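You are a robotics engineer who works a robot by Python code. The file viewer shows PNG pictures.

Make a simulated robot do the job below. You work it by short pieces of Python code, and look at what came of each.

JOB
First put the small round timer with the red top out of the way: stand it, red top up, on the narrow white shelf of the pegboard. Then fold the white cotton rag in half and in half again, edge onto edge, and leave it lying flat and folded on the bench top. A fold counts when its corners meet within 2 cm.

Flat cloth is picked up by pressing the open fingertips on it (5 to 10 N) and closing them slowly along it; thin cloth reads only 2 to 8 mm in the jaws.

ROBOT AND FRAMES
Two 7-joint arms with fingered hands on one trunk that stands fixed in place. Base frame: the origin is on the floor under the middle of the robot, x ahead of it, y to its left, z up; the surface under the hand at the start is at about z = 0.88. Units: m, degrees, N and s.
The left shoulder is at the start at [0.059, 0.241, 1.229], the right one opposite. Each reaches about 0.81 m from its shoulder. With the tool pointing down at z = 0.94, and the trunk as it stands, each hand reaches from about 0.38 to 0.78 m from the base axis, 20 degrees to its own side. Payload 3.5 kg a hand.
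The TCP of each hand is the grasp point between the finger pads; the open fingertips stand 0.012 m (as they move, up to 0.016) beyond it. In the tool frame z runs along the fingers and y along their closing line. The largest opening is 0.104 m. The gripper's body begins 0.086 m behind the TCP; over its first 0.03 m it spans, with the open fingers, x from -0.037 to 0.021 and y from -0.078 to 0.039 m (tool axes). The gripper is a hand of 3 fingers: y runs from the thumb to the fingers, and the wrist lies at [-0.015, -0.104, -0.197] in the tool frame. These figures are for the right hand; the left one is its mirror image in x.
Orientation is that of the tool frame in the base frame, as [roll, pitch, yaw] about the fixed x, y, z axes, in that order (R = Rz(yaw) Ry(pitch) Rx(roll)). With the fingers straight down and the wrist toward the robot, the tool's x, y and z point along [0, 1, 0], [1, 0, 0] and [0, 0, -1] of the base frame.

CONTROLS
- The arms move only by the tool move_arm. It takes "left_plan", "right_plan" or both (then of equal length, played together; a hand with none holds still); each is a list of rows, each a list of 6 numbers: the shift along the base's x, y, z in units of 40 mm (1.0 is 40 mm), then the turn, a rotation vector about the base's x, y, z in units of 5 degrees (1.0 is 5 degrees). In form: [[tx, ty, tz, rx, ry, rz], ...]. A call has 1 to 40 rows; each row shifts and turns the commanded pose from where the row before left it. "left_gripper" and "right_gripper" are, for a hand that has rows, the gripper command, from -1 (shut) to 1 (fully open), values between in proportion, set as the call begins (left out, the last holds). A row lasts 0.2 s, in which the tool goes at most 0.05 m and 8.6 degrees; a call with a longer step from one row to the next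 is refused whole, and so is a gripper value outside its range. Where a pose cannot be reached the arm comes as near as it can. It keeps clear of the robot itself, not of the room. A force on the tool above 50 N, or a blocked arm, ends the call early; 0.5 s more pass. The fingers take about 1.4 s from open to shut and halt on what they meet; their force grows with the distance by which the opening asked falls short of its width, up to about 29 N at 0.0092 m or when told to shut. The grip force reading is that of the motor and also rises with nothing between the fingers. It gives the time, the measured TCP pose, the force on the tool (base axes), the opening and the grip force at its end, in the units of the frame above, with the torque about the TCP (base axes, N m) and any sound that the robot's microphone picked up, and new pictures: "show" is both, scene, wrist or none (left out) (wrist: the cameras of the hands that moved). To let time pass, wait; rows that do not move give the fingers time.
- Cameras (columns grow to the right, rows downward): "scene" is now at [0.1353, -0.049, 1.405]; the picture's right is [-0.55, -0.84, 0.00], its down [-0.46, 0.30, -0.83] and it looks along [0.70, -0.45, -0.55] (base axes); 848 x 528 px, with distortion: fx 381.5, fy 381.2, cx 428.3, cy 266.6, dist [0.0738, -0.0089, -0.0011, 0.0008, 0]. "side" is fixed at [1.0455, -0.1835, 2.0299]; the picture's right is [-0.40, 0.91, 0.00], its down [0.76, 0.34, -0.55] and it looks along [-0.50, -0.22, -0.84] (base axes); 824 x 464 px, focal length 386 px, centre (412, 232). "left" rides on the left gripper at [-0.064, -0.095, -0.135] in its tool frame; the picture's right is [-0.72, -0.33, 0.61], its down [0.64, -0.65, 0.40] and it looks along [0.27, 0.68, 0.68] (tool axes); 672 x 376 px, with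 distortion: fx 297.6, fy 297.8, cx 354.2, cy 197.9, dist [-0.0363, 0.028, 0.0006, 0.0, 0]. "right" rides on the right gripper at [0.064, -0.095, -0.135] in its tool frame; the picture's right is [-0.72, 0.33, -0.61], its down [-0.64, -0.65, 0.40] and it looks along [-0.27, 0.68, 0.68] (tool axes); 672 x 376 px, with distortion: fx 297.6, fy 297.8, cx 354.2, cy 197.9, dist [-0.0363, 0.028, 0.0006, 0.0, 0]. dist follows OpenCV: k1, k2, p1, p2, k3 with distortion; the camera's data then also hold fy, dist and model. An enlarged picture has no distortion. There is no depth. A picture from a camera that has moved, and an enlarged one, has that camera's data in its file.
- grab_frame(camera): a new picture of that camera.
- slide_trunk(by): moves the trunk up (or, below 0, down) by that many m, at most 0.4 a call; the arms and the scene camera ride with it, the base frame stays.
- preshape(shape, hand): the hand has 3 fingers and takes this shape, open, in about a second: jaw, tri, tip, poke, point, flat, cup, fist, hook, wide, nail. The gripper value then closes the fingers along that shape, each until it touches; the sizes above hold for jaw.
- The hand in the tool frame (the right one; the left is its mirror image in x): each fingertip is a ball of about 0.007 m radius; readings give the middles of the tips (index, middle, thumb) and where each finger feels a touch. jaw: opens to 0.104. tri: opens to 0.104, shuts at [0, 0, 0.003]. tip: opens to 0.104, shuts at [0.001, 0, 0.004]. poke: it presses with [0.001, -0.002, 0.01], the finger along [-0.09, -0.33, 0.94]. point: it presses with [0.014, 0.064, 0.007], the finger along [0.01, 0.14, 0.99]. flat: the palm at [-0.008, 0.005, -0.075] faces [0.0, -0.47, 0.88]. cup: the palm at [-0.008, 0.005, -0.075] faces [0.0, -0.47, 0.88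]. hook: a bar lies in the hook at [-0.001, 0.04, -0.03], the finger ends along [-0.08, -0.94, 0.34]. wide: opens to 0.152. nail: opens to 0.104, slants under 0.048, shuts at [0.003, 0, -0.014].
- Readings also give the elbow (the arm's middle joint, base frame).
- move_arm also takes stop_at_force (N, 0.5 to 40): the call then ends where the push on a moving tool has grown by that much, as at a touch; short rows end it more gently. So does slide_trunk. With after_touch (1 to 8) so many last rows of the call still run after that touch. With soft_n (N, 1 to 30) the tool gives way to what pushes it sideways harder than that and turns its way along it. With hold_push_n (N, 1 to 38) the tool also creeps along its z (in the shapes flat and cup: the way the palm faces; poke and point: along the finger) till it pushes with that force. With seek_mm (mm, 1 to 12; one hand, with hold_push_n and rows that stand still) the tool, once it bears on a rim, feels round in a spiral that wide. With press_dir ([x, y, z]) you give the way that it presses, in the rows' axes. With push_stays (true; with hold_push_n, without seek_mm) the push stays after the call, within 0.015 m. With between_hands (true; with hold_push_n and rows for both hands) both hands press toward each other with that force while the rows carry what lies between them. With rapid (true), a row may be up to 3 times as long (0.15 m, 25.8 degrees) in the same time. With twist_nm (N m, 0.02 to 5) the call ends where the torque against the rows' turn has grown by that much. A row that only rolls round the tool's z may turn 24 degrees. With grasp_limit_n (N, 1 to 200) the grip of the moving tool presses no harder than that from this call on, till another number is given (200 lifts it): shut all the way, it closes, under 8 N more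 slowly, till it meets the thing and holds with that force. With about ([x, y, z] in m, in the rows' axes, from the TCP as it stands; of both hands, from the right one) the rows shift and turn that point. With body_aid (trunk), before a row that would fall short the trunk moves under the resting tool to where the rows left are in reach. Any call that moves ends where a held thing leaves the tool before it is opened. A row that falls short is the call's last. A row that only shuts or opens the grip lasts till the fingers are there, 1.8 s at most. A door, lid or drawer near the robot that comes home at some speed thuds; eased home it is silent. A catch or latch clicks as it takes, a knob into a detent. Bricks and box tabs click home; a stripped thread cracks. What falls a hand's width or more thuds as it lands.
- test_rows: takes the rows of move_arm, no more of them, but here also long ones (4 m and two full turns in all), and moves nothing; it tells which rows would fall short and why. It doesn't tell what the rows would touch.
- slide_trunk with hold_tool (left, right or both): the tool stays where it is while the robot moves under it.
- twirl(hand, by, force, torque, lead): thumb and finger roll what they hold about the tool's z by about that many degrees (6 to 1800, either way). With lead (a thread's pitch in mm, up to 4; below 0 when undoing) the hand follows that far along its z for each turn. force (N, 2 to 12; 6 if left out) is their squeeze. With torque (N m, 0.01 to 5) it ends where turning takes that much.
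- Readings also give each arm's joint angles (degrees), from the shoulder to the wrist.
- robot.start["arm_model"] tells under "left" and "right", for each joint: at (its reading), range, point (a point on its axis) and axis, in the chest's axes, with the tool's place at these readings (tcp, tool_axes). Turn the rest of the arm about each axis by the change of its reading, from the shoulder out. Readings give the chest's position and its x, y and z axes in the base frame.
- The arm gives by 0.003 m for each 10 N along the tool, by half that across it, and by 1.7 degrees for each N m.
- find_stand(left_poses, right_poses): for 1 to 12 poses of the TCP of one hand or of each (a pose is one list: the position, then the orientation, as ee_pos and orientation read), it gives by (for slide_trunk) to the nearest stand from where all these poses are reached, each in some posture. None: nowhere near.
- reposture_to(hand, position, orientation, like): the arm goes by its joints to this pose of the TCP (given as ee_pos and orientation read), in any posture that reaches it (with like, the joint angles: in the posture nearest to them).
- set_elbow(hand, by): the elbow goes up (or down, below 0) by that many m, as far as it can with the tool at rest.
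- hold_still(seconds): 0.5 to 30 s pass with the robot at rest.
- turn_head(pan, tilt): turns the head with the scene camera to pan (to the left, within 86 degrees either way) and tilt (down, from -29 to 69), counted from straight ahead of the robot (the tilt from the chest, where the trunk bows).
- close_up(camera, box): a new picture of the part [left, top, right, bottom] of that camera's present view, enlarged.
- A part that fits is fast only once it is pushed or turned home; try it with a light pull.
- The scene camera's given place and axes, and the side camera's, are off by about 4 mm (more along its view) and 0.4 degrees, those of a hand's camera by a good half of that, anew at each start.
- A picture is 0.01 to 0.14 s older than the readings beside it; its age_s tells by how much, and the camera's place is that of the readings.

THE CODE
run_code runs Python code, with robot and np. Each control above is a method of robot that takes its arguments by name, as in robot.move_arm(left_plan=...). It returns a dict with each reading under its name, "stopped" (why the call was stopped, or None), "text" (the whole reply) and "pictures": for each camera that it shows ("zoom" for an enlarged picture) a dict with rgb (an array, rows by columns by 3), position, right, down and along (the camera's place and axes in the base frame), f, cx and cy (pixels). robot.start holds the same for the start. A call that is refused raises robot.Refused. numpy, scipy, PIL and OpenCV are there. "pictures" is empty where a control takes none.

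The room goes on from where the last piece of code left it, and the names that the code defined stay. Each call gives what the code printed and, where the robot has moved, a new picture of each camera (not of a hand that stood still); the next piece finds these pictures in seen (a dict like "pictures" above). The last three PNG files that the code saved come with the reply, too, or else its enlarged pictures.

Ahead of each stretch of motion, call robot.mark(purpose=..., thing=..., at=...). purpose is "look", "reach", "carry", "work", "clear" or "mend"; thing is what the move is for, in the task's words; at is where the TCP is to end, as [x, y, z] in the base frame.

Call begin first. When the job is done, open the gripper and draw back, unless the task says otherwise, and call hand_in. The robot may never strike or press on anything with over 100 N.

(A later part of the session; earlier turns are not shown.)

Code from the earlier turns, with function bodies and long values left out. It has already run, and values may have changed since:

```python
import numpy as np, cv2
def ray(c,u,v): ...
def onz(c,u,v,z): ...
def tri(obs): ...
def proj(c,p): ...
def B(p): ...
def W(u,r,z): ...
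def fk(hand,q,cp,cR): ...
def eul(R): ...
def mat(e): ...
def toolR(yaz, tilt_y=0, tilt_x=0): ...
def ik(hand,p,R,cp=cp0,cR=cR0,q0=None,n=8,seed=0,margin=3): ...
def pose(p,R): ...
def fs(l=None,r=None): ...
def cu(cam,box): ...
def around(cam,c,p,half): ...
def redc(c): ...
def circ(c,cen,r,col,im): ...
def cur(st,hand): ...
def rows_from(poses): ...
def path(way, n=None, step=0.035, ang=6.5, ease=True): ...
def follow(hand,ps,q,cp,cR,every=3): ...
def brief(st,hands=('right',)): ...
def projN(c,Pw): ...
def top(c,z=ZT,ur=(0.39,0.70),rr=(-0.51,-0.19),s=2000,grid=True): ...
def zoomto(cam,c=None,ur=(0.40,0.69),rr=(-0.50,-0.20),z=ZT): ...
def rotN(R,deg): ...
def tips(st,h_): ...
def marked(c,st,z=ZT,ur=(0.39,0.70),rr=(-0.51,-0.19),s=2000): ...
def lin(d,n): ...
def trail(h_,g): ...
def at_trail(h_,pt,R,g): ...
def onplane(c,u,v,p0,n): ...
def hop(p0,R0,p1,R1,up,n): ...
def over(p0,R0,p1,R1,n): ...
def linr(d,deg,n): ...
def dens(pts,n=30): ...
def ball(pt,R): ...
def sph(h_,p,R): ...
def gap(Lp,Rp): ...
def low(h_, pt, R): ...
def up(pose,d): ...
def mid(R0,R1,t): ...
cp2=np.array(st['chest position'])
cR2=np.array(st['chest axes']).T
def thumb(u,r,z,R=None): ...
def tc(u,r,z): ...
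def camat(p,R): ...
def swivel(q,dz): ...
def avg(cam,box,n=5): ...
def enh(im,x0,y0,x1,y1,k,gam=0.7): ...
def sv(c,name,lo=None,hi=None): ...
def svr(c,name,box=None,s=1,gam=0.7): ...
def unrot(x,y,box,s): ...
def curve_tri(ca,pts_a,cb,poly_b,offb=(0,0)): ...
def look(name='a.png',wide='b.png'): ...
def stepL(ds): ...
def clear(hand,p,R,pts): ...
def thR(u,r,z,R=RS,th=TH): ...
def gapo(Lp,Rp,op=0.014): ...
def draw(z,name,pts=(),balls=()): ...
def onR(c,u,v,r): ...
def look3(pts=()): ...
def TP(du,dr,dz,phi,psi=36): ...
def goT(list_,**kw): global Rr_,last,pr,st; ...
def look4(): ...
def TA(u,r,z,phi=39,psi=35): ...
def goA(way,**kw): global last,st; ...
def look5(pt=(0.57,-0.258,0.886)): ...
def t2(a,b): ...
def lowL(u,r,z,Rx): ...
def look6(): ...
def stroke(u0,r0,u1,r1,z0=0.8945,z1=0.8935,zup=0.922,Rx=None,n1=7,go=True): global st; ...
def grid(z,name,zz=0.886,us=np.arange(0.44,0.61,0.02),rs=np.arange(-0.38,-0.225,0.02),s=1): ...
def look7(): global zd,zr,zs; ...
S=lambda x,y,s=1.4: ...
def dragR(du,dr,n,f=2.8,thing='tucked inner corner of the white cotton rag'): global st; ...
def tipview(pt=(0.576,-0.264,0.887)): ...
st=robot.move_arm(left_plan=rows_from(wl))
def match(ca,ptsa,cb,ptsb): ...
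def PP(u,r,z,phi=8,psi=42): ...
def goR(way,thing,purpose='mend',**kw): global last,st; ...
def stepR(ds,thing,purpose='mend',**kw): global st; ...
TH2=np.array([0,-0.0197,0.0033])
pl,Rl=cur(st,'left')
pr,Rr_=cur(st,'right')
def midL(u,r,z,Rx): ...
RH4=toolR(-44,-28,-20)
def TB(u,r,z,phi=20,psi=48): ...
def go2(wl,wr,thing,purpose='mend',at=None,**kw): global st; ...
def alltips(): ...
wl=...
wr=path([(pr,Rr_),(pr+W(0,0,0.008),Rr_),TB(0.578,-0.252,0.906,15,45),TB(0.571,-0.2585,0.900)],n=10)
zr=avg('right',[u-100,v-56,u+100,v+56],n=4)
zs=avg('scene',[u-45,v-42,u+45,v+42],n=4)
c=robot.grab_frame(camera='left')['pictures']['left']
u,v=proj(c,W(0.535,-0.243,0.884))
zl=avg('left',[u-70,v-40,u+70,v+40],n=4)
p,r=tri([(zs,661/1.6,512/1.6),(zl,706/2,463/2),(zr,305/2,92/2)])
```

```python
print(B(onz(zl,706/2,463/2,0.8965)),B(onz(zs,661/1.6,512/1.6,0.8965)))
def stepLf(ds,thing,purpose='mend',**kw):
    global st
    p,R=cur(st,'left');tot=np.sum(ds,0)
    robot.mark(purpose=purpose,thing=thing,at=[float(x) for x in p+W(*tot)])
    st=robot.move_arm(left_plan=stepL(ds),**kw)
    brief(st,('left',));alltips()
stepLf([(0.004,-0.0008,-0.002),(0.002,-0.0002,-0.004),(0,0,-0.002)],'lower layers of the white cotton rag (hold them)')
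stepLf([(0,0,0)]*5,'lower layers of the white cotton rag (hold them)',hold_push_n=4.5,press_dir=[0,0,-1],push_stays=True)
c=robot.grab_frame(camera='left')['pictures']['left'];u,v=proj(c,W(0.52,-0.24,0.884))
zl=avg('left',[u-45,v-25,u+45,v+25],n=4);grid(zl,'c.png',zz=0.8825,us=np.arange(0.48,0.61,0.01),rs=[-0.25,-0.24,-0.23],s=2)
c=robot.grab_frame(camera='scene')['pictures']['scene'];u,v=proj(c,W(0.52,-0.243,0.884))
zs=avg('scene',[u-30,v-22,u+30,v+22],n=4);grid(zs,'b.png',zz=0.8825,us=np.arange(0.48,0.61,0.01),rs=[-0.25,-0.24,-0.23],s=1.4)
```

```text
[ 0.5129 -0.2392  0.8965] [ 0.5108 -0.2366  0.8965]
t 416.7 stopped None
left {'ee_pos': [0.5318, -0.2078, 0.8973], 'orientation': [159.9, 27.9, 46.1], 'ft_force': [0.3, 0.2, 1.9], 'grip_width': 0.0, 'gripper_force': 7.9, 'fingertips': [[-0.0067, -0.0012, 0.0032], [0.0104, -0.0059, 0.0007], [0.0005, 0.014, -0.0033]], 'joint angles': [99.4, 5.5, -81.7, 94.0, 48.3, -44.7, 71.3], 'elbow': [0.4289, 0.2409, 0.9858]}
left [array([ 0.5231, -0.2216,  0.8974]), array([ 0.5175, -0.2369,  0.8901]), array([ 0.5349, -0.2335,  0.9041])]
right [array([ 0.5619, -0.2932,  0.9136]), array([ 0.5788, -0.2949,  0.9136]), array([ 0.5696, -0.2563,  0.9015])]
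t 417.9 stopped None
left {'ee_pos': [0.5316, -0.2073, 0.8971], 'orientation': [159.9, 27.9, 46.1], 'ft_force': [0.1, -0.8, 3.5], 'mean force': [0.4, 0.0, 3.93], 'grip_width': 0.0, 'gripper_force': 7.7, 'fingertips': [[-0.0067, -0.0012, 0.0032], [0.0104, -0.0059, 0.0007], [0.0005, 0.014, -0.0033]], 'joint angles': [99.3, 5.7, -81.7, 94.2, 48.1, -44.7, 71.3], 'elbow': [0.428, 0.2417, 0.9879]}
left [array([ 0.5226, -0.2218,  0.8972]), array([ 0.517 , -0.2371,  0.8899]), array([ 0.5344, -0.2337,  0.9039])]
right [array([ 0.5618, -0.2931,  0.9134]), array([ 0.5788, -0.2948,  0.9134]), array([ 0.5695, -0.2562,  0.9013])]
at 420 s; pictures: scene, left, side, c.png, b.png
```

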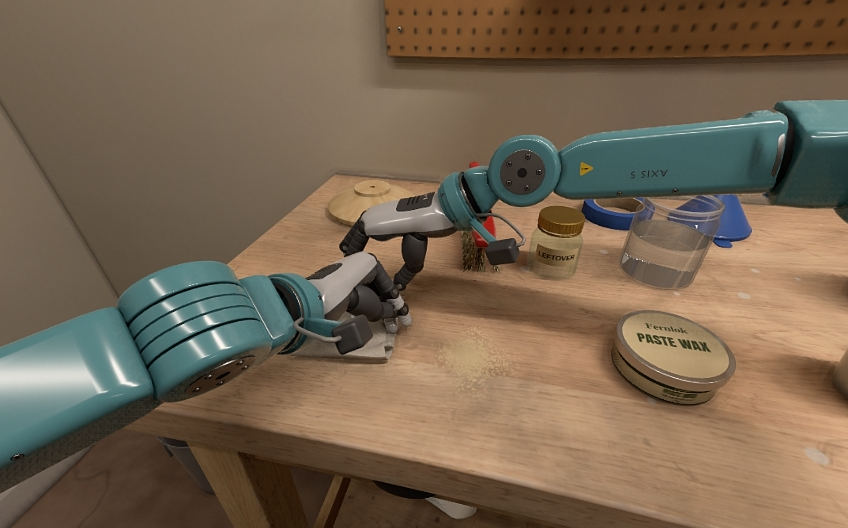

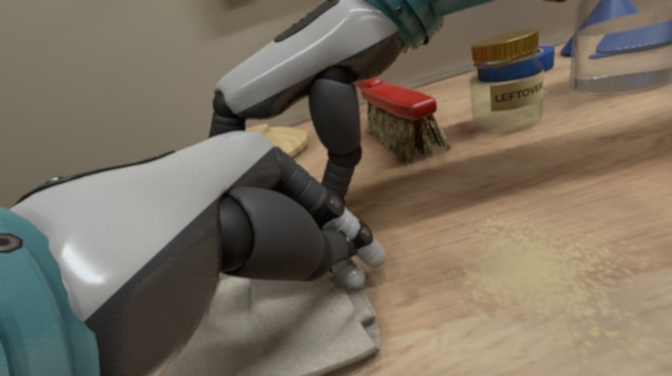

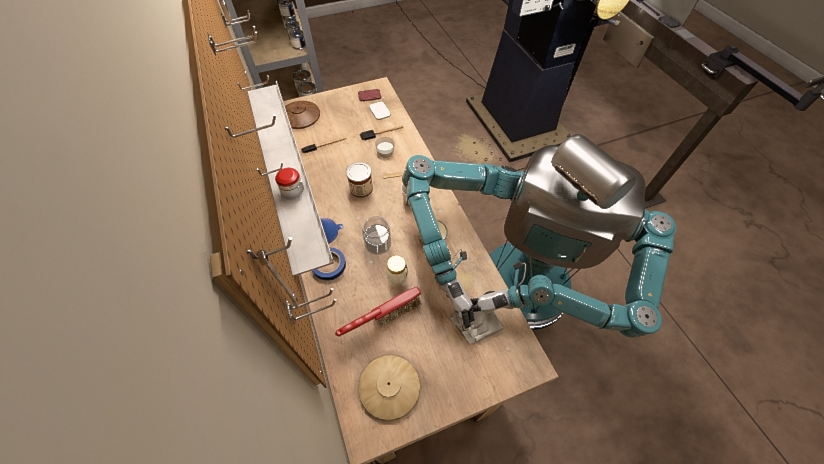

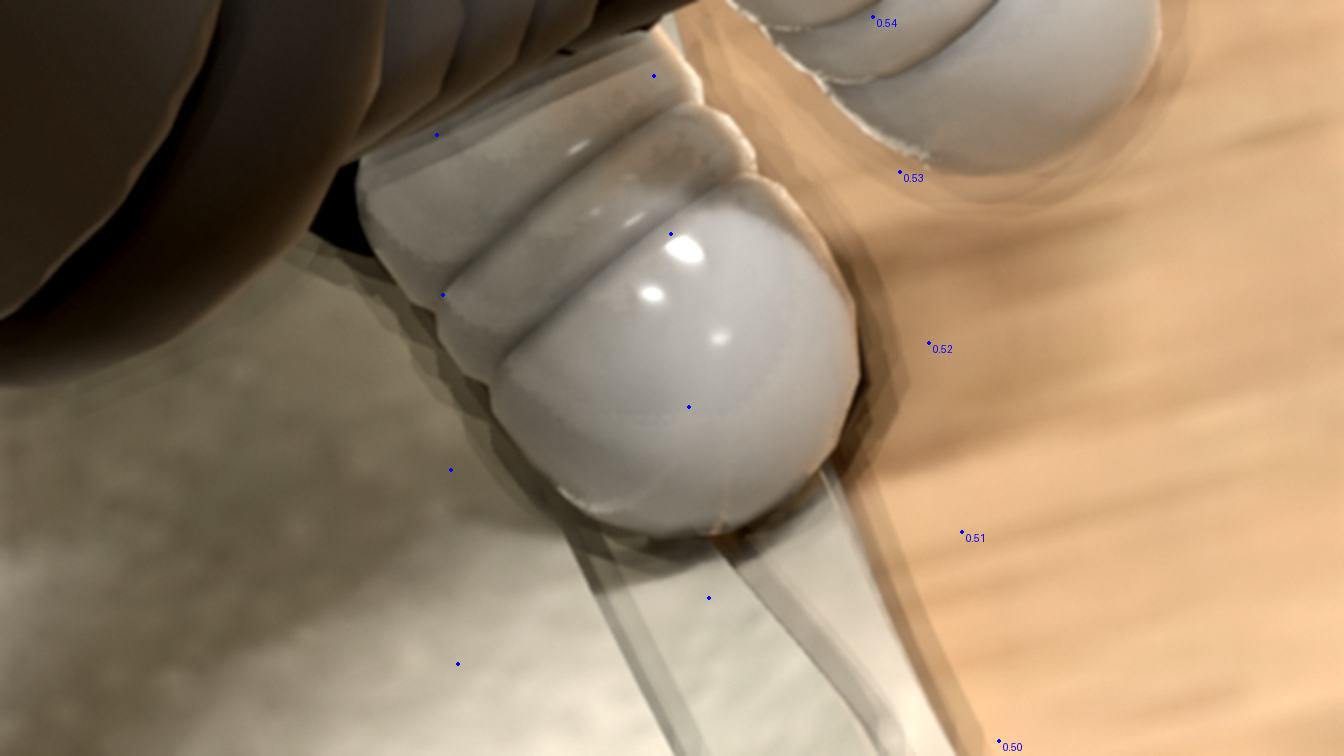

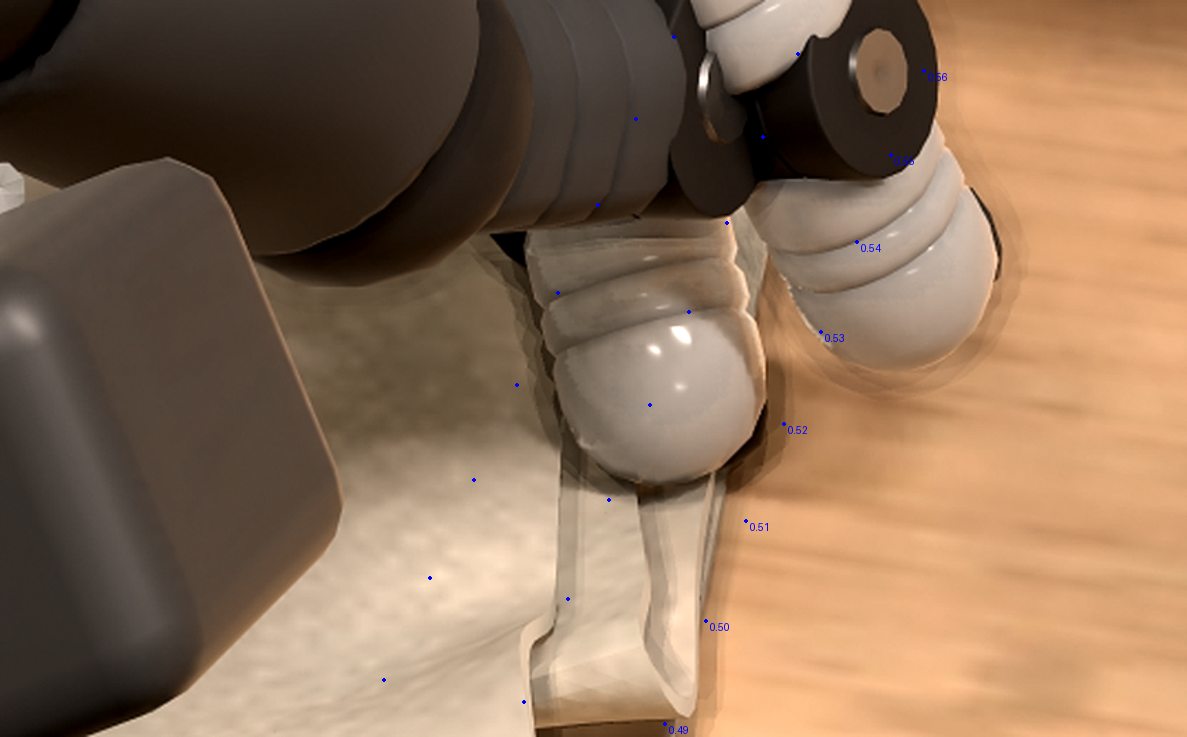

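```python
print(B(onz(zl,675/2,358/2,0.8895)),B(onz(zs,660/1.4,383/1.4,0.8895)),'l3',B(onz(zs,637/1.4,490/1.4,0.8845)),'l2',B(onz(zs,716/1.4,480/1.4,0.882)))
stepLf([(0,0,0.0035),(0.001,0.0022,0),(0,0,-0.0025)],'lower layers of the white cotton rag (hold them)')
stepLf([(0,0,0)]*5,'lower layers of the white cotton rag (hold them)',hold_push_n=4.5,press_dir=[0,0,-1],push_stays=True)
c=robot.grab_frame(camera='scene')['pictures']['scene'];u,v=proj(c,W(0.52,-0.243,0.884))
zs=avg('scene',[u-30,v-22,u+30,v+22],n=4);grid(zs,'b.png',zz=0.8825,us=np.arange(0.48,0.61,0.01),rs=[-0.25,-0.24,-0.23],s=1.4)
```

```text
[ 0.5155 -0.239   0.8895] [ 0.5152 -0.2374  0.8895] l3 [ 0.5095 -0.2377  0.8845] l2 [ 0.5141 -0.2334  0.882 ]
t 420.8 stopped None
left {'ee_pos': [0.5305, -0.212, 0.8974], 'orientation': [159.9, 27.9, 46.1], 'ft_force': [1.3, 0.3, 3.2], 'grip_width': 0.0, 'gripper_force': 7.9, 'fingertips': [[-0.0067, -0.0012, 0.0032], [0.0104, -0.0059, 0.0007], [0.0005, 0.014, -0.0033]], 'joint angles': [99.2, 5.2, -81.6, 94.0, 47.9, -45.0, 71.5], 'elbow': [0.4303, 0.2416, 0.9874]}
left [array([ 0.5251, -0.2177,  0.8975]), array([ 0.5196, -0.233 ,  0.8902]), array([ 0.537 , -0.2296,  0.9042])]
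right [array([ 0.5619, -0.2932,  0.9137]), array([ 0.5788, -0.2949,  0.9137]), array([ 0.5696, -0.2563,  0.9016])]
t 422.0 stopped None
left {'ee_pos': [0.5305, -0.2118, 0.8973], 'orientation': [159.7, 27.9, 45.9], 'ft_force': [1.3, -0.5, 4.5], 'mean force': [0.91, 0.0, 4.1], 'grip_width': 0.0, 'gripper_force': 7.9, 'fingertips': [[-0.0067, -0.0012, 0.0032], [0.0104, -0.0059, 0.0007], [0.0005, 0.014, -0.0033]], 'joint angles': [99.2, 5.2, -81.6, 94.1, 47.8, -45.0, 71.5], 'elbow': [0.4309, 0.2392, 0.9849]}
left [array([ 0.525 , -0.2178,  0.8974]), array([ 0.5195, -0.2332,  0.89  ]), array([ 0.5368, -0.2297,  0.9041])]
right [array([ 0.5619, -0.2932,  0.9134]), array([ 0.5788, -0.2949,  0.9134]), array([ 0.5696, -0.2563,  0.9013])]
at 423 s; pictures: scene, side, b.png
```

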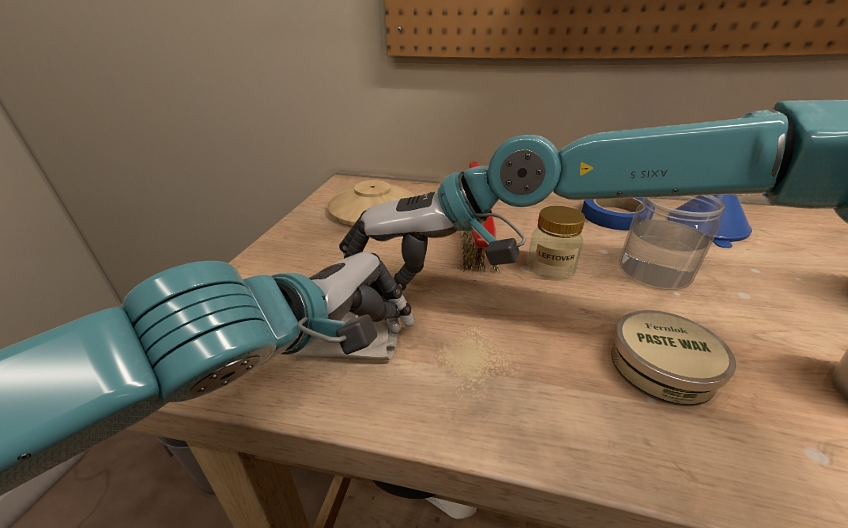

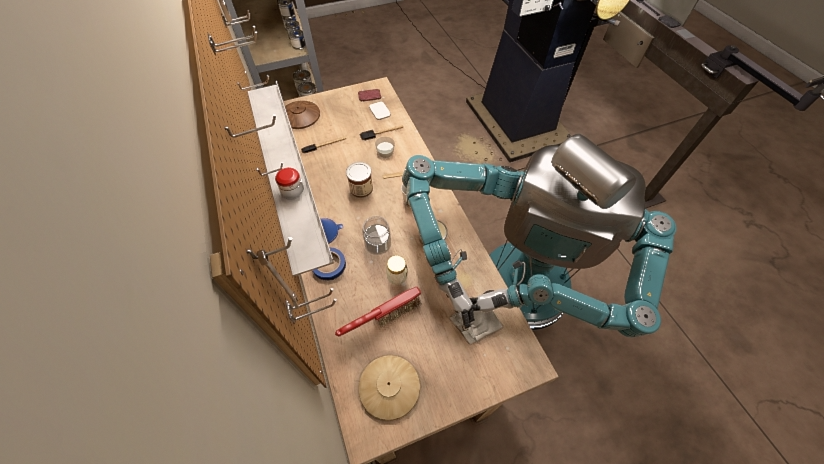

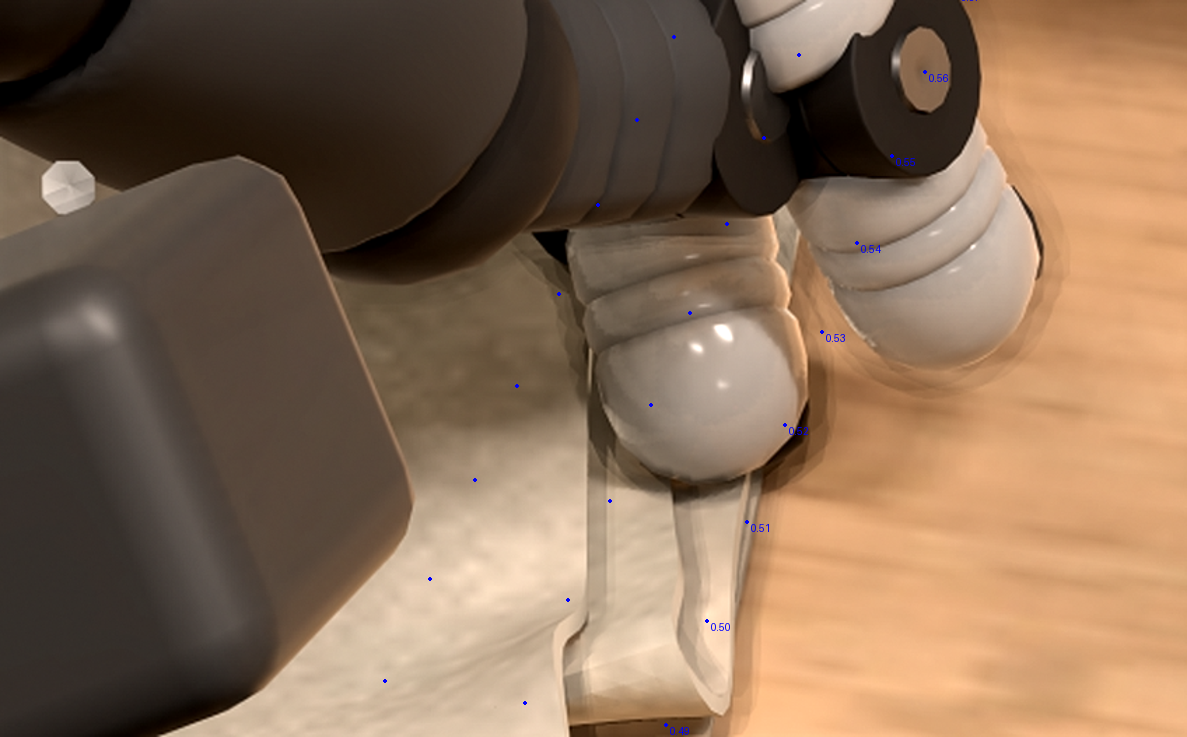

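```python
stepLf([(0,0,0.005),(0,0,0.001),(0.001,0.0016,0),(0,0,-0.002),(0,0,-0.003)],'lower layers of the white cotton rag (hold them)')
stepLf([(0,0,0)]*5,'lower layers of the white cotton rag (hold them)',hold_push_n=4.5,press_dir=[0,0,-1],push_stays=True)
c=robot.grab_frame(camera='scene')['pictures']['scene'];u,v=proj(c,W(0.52,-0.243,0.884))
zs=avg('scene',[u-30,v-22,u+30,v+22],n=4);grid(zs,'b.png',zz=0.8825,us=np.arange(0.48,0.61,0.01),rs=[-0.25,-0.24,-0.23],s=1.4)
def lookR(pt=(0.565,-0.25,0.884),name='a.png',w=70):
    global zr
    c=robot.grab_frame(camera='right')['pictures']['right'];u,v=proj(c,W(*pt))
    zr=avg('right',[u-w,v-w*0.56,u+w,v+w*0.56],n=4);grid(zr,name,zz=0.8825,us=np.arange(0.50,0.61,0.01),rs=[-0.26,-0.25,-0.24,-0.23],s=2)
lookR()
```

```text
t 424.3 stopped None
left {'ee_pos': [0.5301, -0.2123, 0.8964], 'orientation': [159.9, 28.0, 46.0], 'ft_force': [1.0, -0.2, 3.0], 'grip_width': 0.0, 'gripper_force': 8.0, 'fingertips': [[-0.0053, -0.002, 0.0027], [0.01, -0.0056, 0.0006], [0.0017, 0.0136, -0.0037]], 'joint angles': [99.0, 4.8, -81.4, 93.7, 47.7, -45.2, 71.4], 'elbow': [0.4274, 0.2367, 0.9831]}
left [array([ 0.5241, -0.2185,  0.896 ]), array([ 0.5198, -0.2323,  0.8895]), array([ 0.5364, -0.2302,  0.9028])]
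right [array([ 0.562 , -0.2932,  0.9135]), array([ 0.579 , -0.2949,  0.9135]), array([ 0.5697, -0.2563,  0.9014])]
t 425.5 stopped None
left {'ee_pos': [0.5298, -0.2118, 0.8967], 'orientation': [159.9, 28.0, 46.0], 'ft_force': [-0.5, 0.4, 4.0], 'mean force': [0.13, 0.3, 3.91], 'grip_width': 0.0, 'gripper_force': 7.5, 'fingertips': [[-0.0079, -0.0001, 0.0027], [0.0106, -0.0056, 0.0008], [0.0019, 0.0141, -0.0014]], 'joint angles': [99.0, 4.9, -81.4, 93.9, 47.7, -45.2, 71.4], 'elbow': [0.4281, 0.2366, 0.9839]}
left [array([ 0.5254, -0.2167,  0.8981]), array([ 0.5193, -0.2329,  0.8894]), array([ 0.5371, -0.2297,  0.9012])]
right [array([ 0.5618, -0.2931,  0.9134]), array([ 0.5788, -0.2948,  0.9134]), array([ 0.5695, -0.2562,  0.9013])]
at 428 s; pictures: scene, side, b.png, a.png
```

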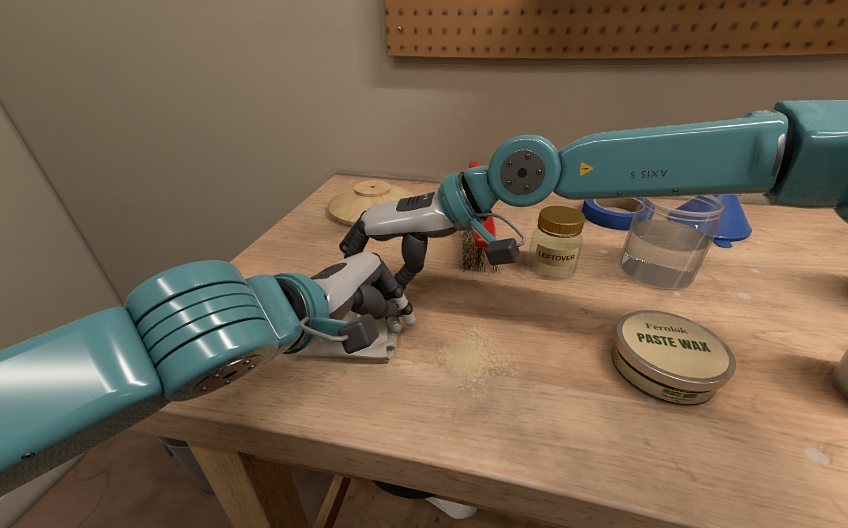

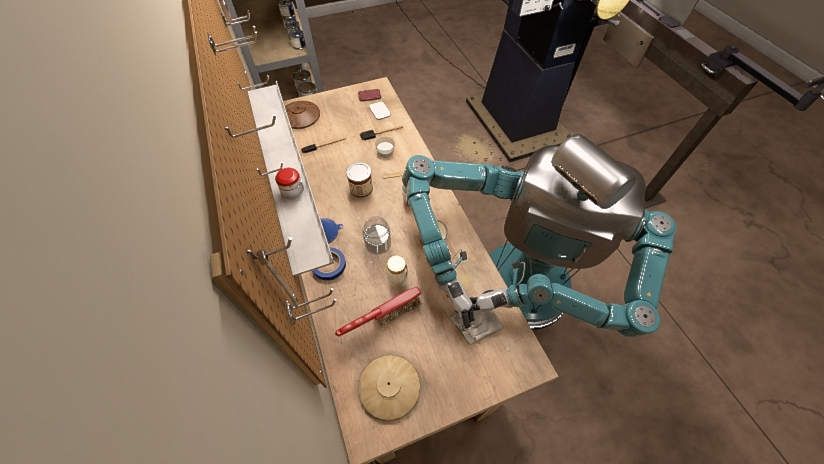

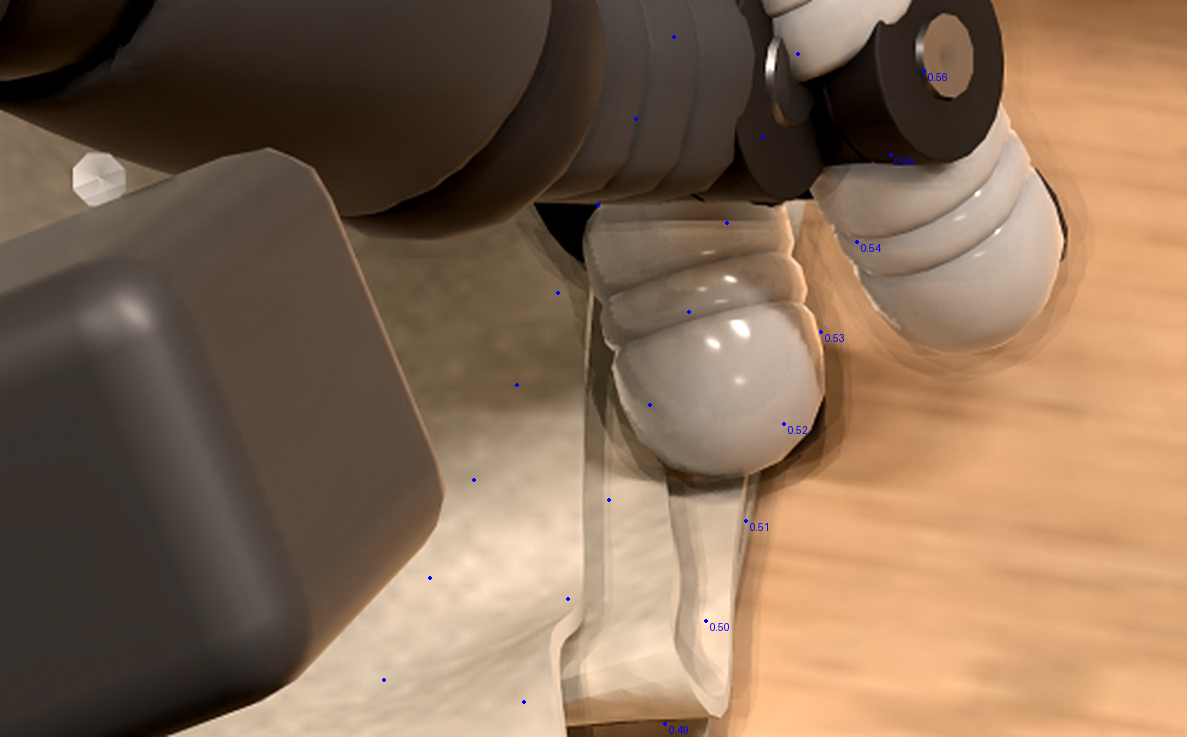

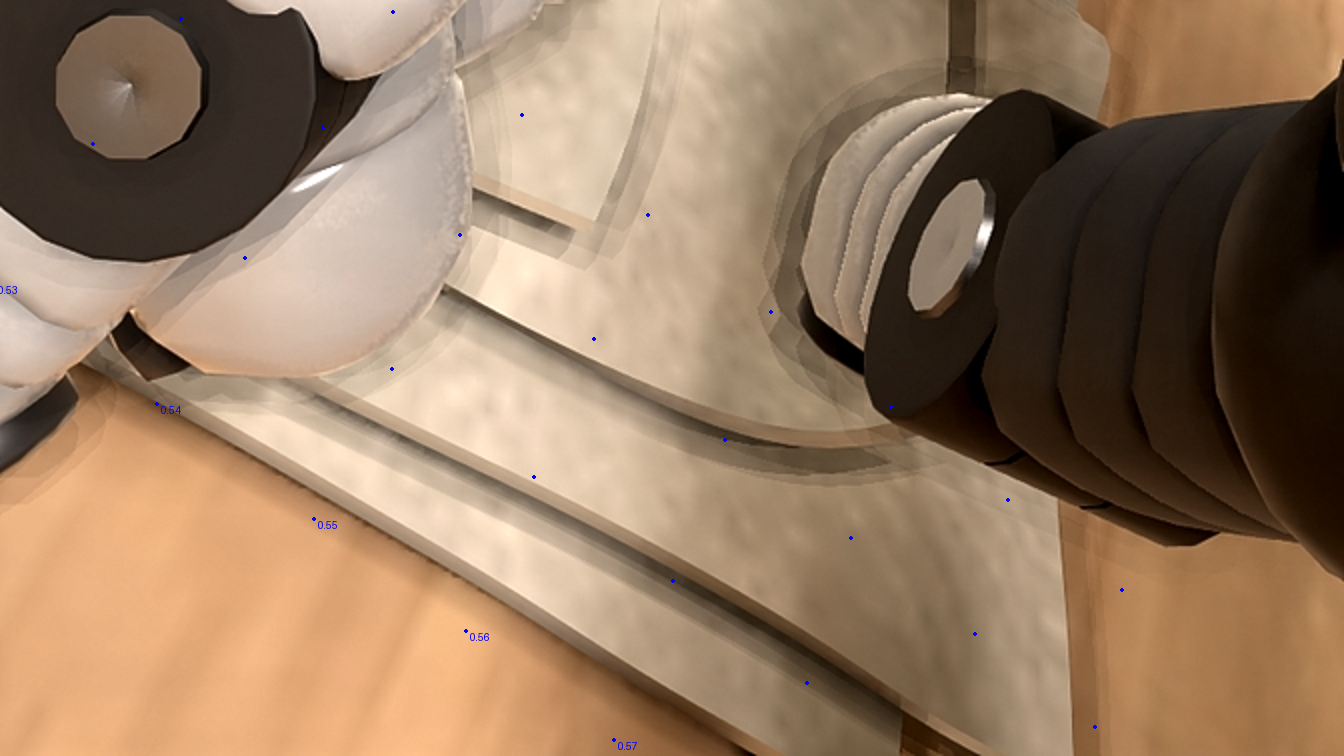

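```python
T3='inner corner of the white cotton rag'
stepR([(0.001,-0.001,-0.005),(0.0005,-0.0005,-0.004)],T3)
stepR([(0,0,0)]*2+[(0.0015,0.0004,0)]*4,T3,hold_push_n=2.2,press_dir=[0,0,-1])
print(st['left_ft_force']);lookR()
```

```text
t 428.4 stopped None
right {'ee_pos': [0.5998, -0.2083, 0.9015], 'orientation': [160.1, 0.2, 137.9], 'ft_force': [0.1, 0.2, -0.6], 'grip_width': 0.0247, 'gripper_force': 0.1, 'fingertips': [[0.0062, 0.0193, 0.0042], [-0.0108, 0.0201, 0.0045], [0.0004, -0.0198, 0.0029]], 'joint angles': [138.6, 63.0, -124.1, 108.5, -63.8, 24.1, 161.9], 'elbow': [0.2735, -0.4971, 1.0914]}
tcp [ 0.5714 -0.2768  0.9015] tips [array([ 0.5642, -0.2961,  0.9041]), array([ 0.5812, -0.2978,  0.9041]), array([ 0.5719, -0.2592,  0.892 ])]
t 430.2 stopped None
right {'ee_pos': [0.6044, -0.2128, 0.9016], 'orientation': [160.1, 0.2, 137.9], 'ft_force': [-1.1, 0.8, 2.2], 'grip_width': 0.0244, 'gripper_force': 0.0, 'fingertips': [[0.0062, 0.0193, 0.0042], [-0.0108, 0.0201, 0.0045], [-0.0001, -0.0203, 0.0027]], 'joint angles': [137.6, 63.3, -123.2, 107.5, -62.5, 24.8, 159.8], 'elbow': [0.2733, -0.4971, 1.0897]}
tcp [ 0.5778 -0.2769  0.9016] tips [array([ 0.5707, -0.2961,  0.9042]), array([ 0.5876, -0.2979,  0.9042]), array([ 0.5789, -0.2588,  0.8922])]
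[0.4, 0.0, 4.8]
at 431 s; pictures: scene, right, side, a.png
```

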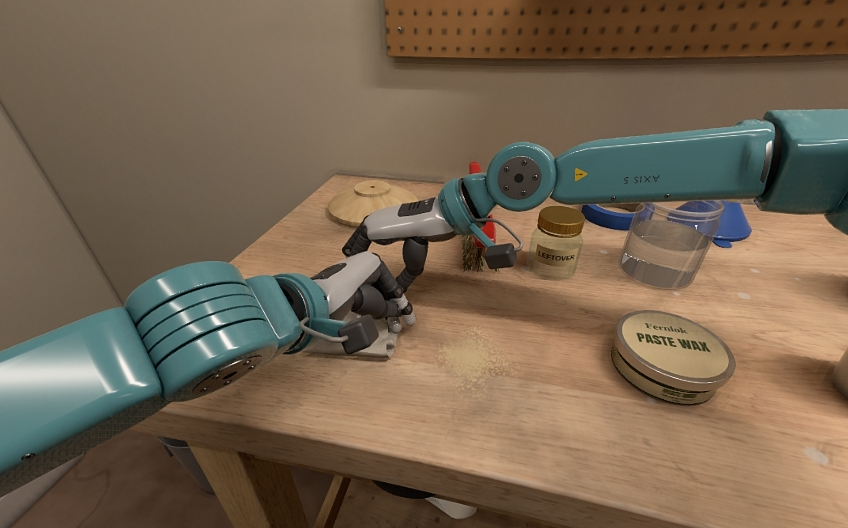

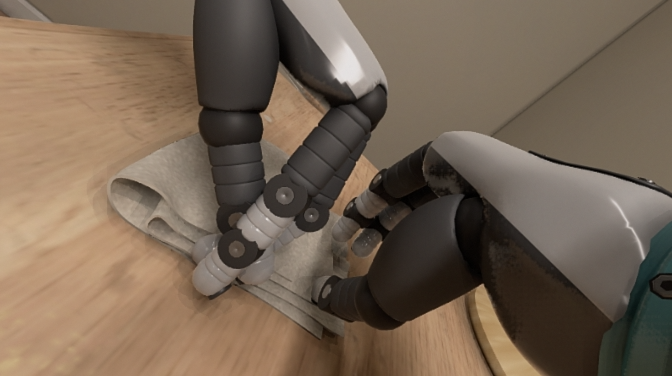

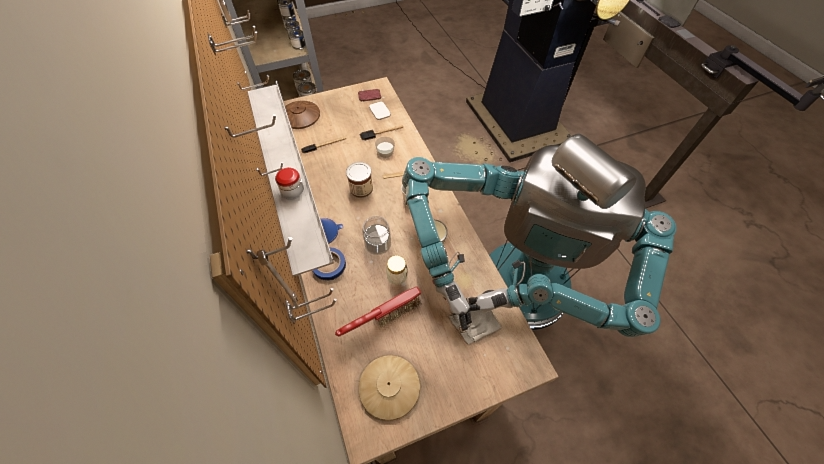

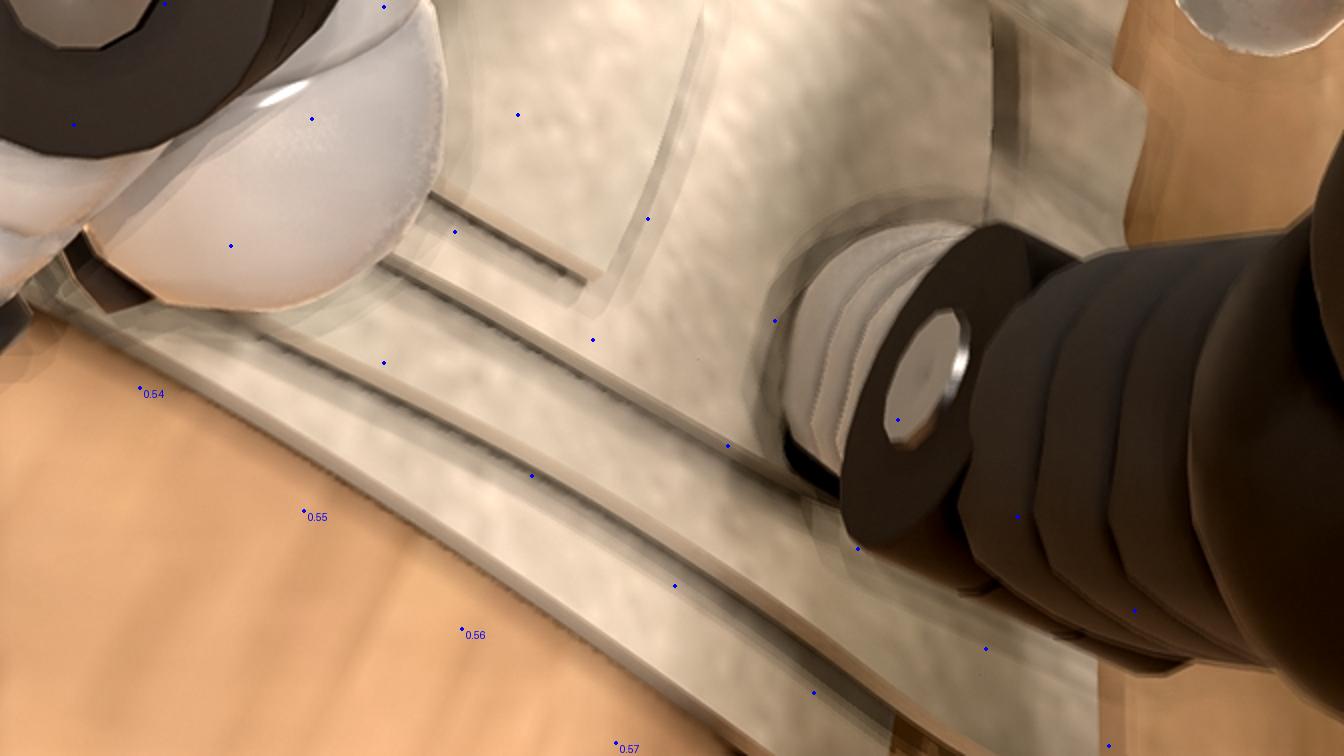

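```python
print('l3 far',[B(onz(zr,a/2,b/2,0.8865)) for a,b in [(992,30),(990,150),(988,215)]],'l2 far',B(onz(zr,1098/2,690/2,0.882)),'c4',B(onz(zr,603/2,277/2,0.886)))
c=robot.grab_frame(camera='scene')['pictures']['scene'];u,v=proj(c,W(0.52,-0.243,0.884))
zs=avg('scene',[u-30,v-22,u+30,v+22],n=4);grid(zs,'b.png',zz=0.8825,us=np.arange(0.48,0.61,0.01),rs=[-0.25,-0.24,-0.23],s=1.4)
c=robot.grab_frame(camera='side')['pictures']['side'];u,v=proj(c,W(0.57,-0.28,0.884))
zd=avg('side',[u-30,v-22,u+30,v+22],n=6);grid(zd,'c.png',zz=0.8825,us=np.arange(0.54,0.61,0.02),rs=np.arange(-0.34,-0.23,0.02),s=1.4)
```

```text
l3 far [array([ 0.5758, -0.2908,  0.8865]), array([ 0.5784, -0.2805,  0.8865]), array([ 0.5797, -0.2752,  0.8865])] l2 far [ 0.5987 -0.2534  0.882 ] c4 [ 0.5577 -0.2506  0.886 ]
at 435 s; pictures: b.png, c.png
```

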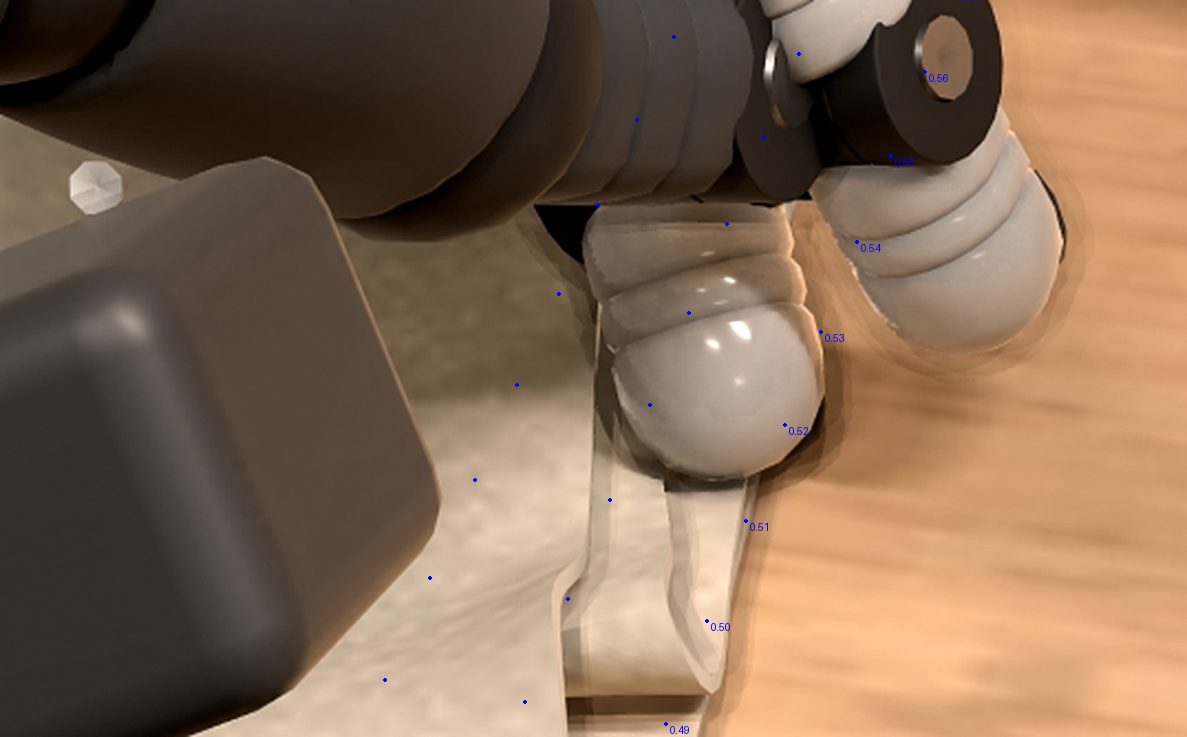

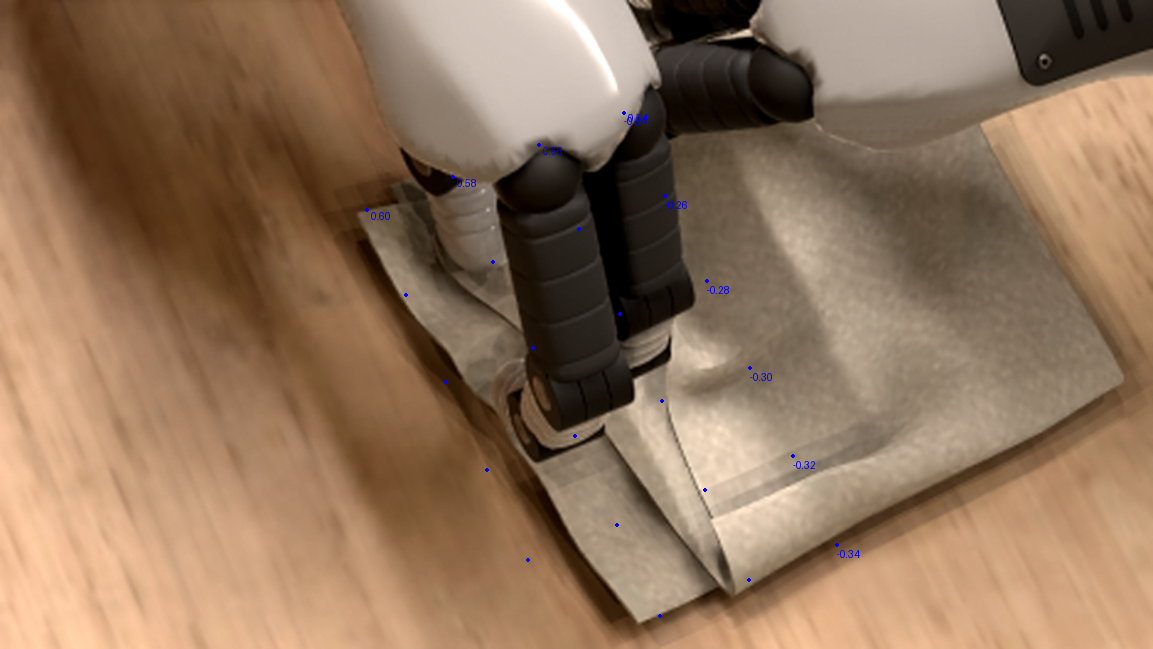

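```python
stepR([(0.00125,0.0009,0)]*4,T3,hold_push_n=2.2,press_dir=[0,0,-1])
print(st['left_ft_force']);lookR((0.575,-0.25,0.884))
c=robot.grab_frame(camera='side')['pictures']['side'];u,v=proj(c,W(0.585,-0.26,0.884))
zd=avg('side',[u-18,v-11,u+18,v+11],n=8);grid(zd,'c.png',zz=0.8825,us=np.arange(0.56,0.61,0.01),rs=np.arange(-0.28,-0.23,0.01),s=1.4)
```

```text
t 436.3 stopped None
right {'ee_pos': [0.6029, -0.2183, 0.9004], 'orientation': [160.1, 0.2, 137.9], 'ft_force': [0.0, 0.2, 1.4], 'grip_width': 0.0257, 'gripper_force': 0.1, 'fingertips': [[0.0062, 0.0193, 0.0042], [-0.0108, 0.0201, 0.0045], [0.0, -0.0212, 0.0032]], 'joint angles': [137.1, 64.1, -122.4, 106.9, -61.5, 25.8, 158.2], 'elbow': [0.2687, -0.5012, 1.0874]}
tcp [ 0.5807 -0.272   0.9004] tips [array([ 0.5735, -0.2912,  0.903 ]), array([ 0.5904, -0.2929,  0.903 ]), array([ 0.5817, -0.2531,  0.8902])]
[0.9, -0.1, 5.9]
at 439 s; pictures: scene, right, side, a.png, c.png
```

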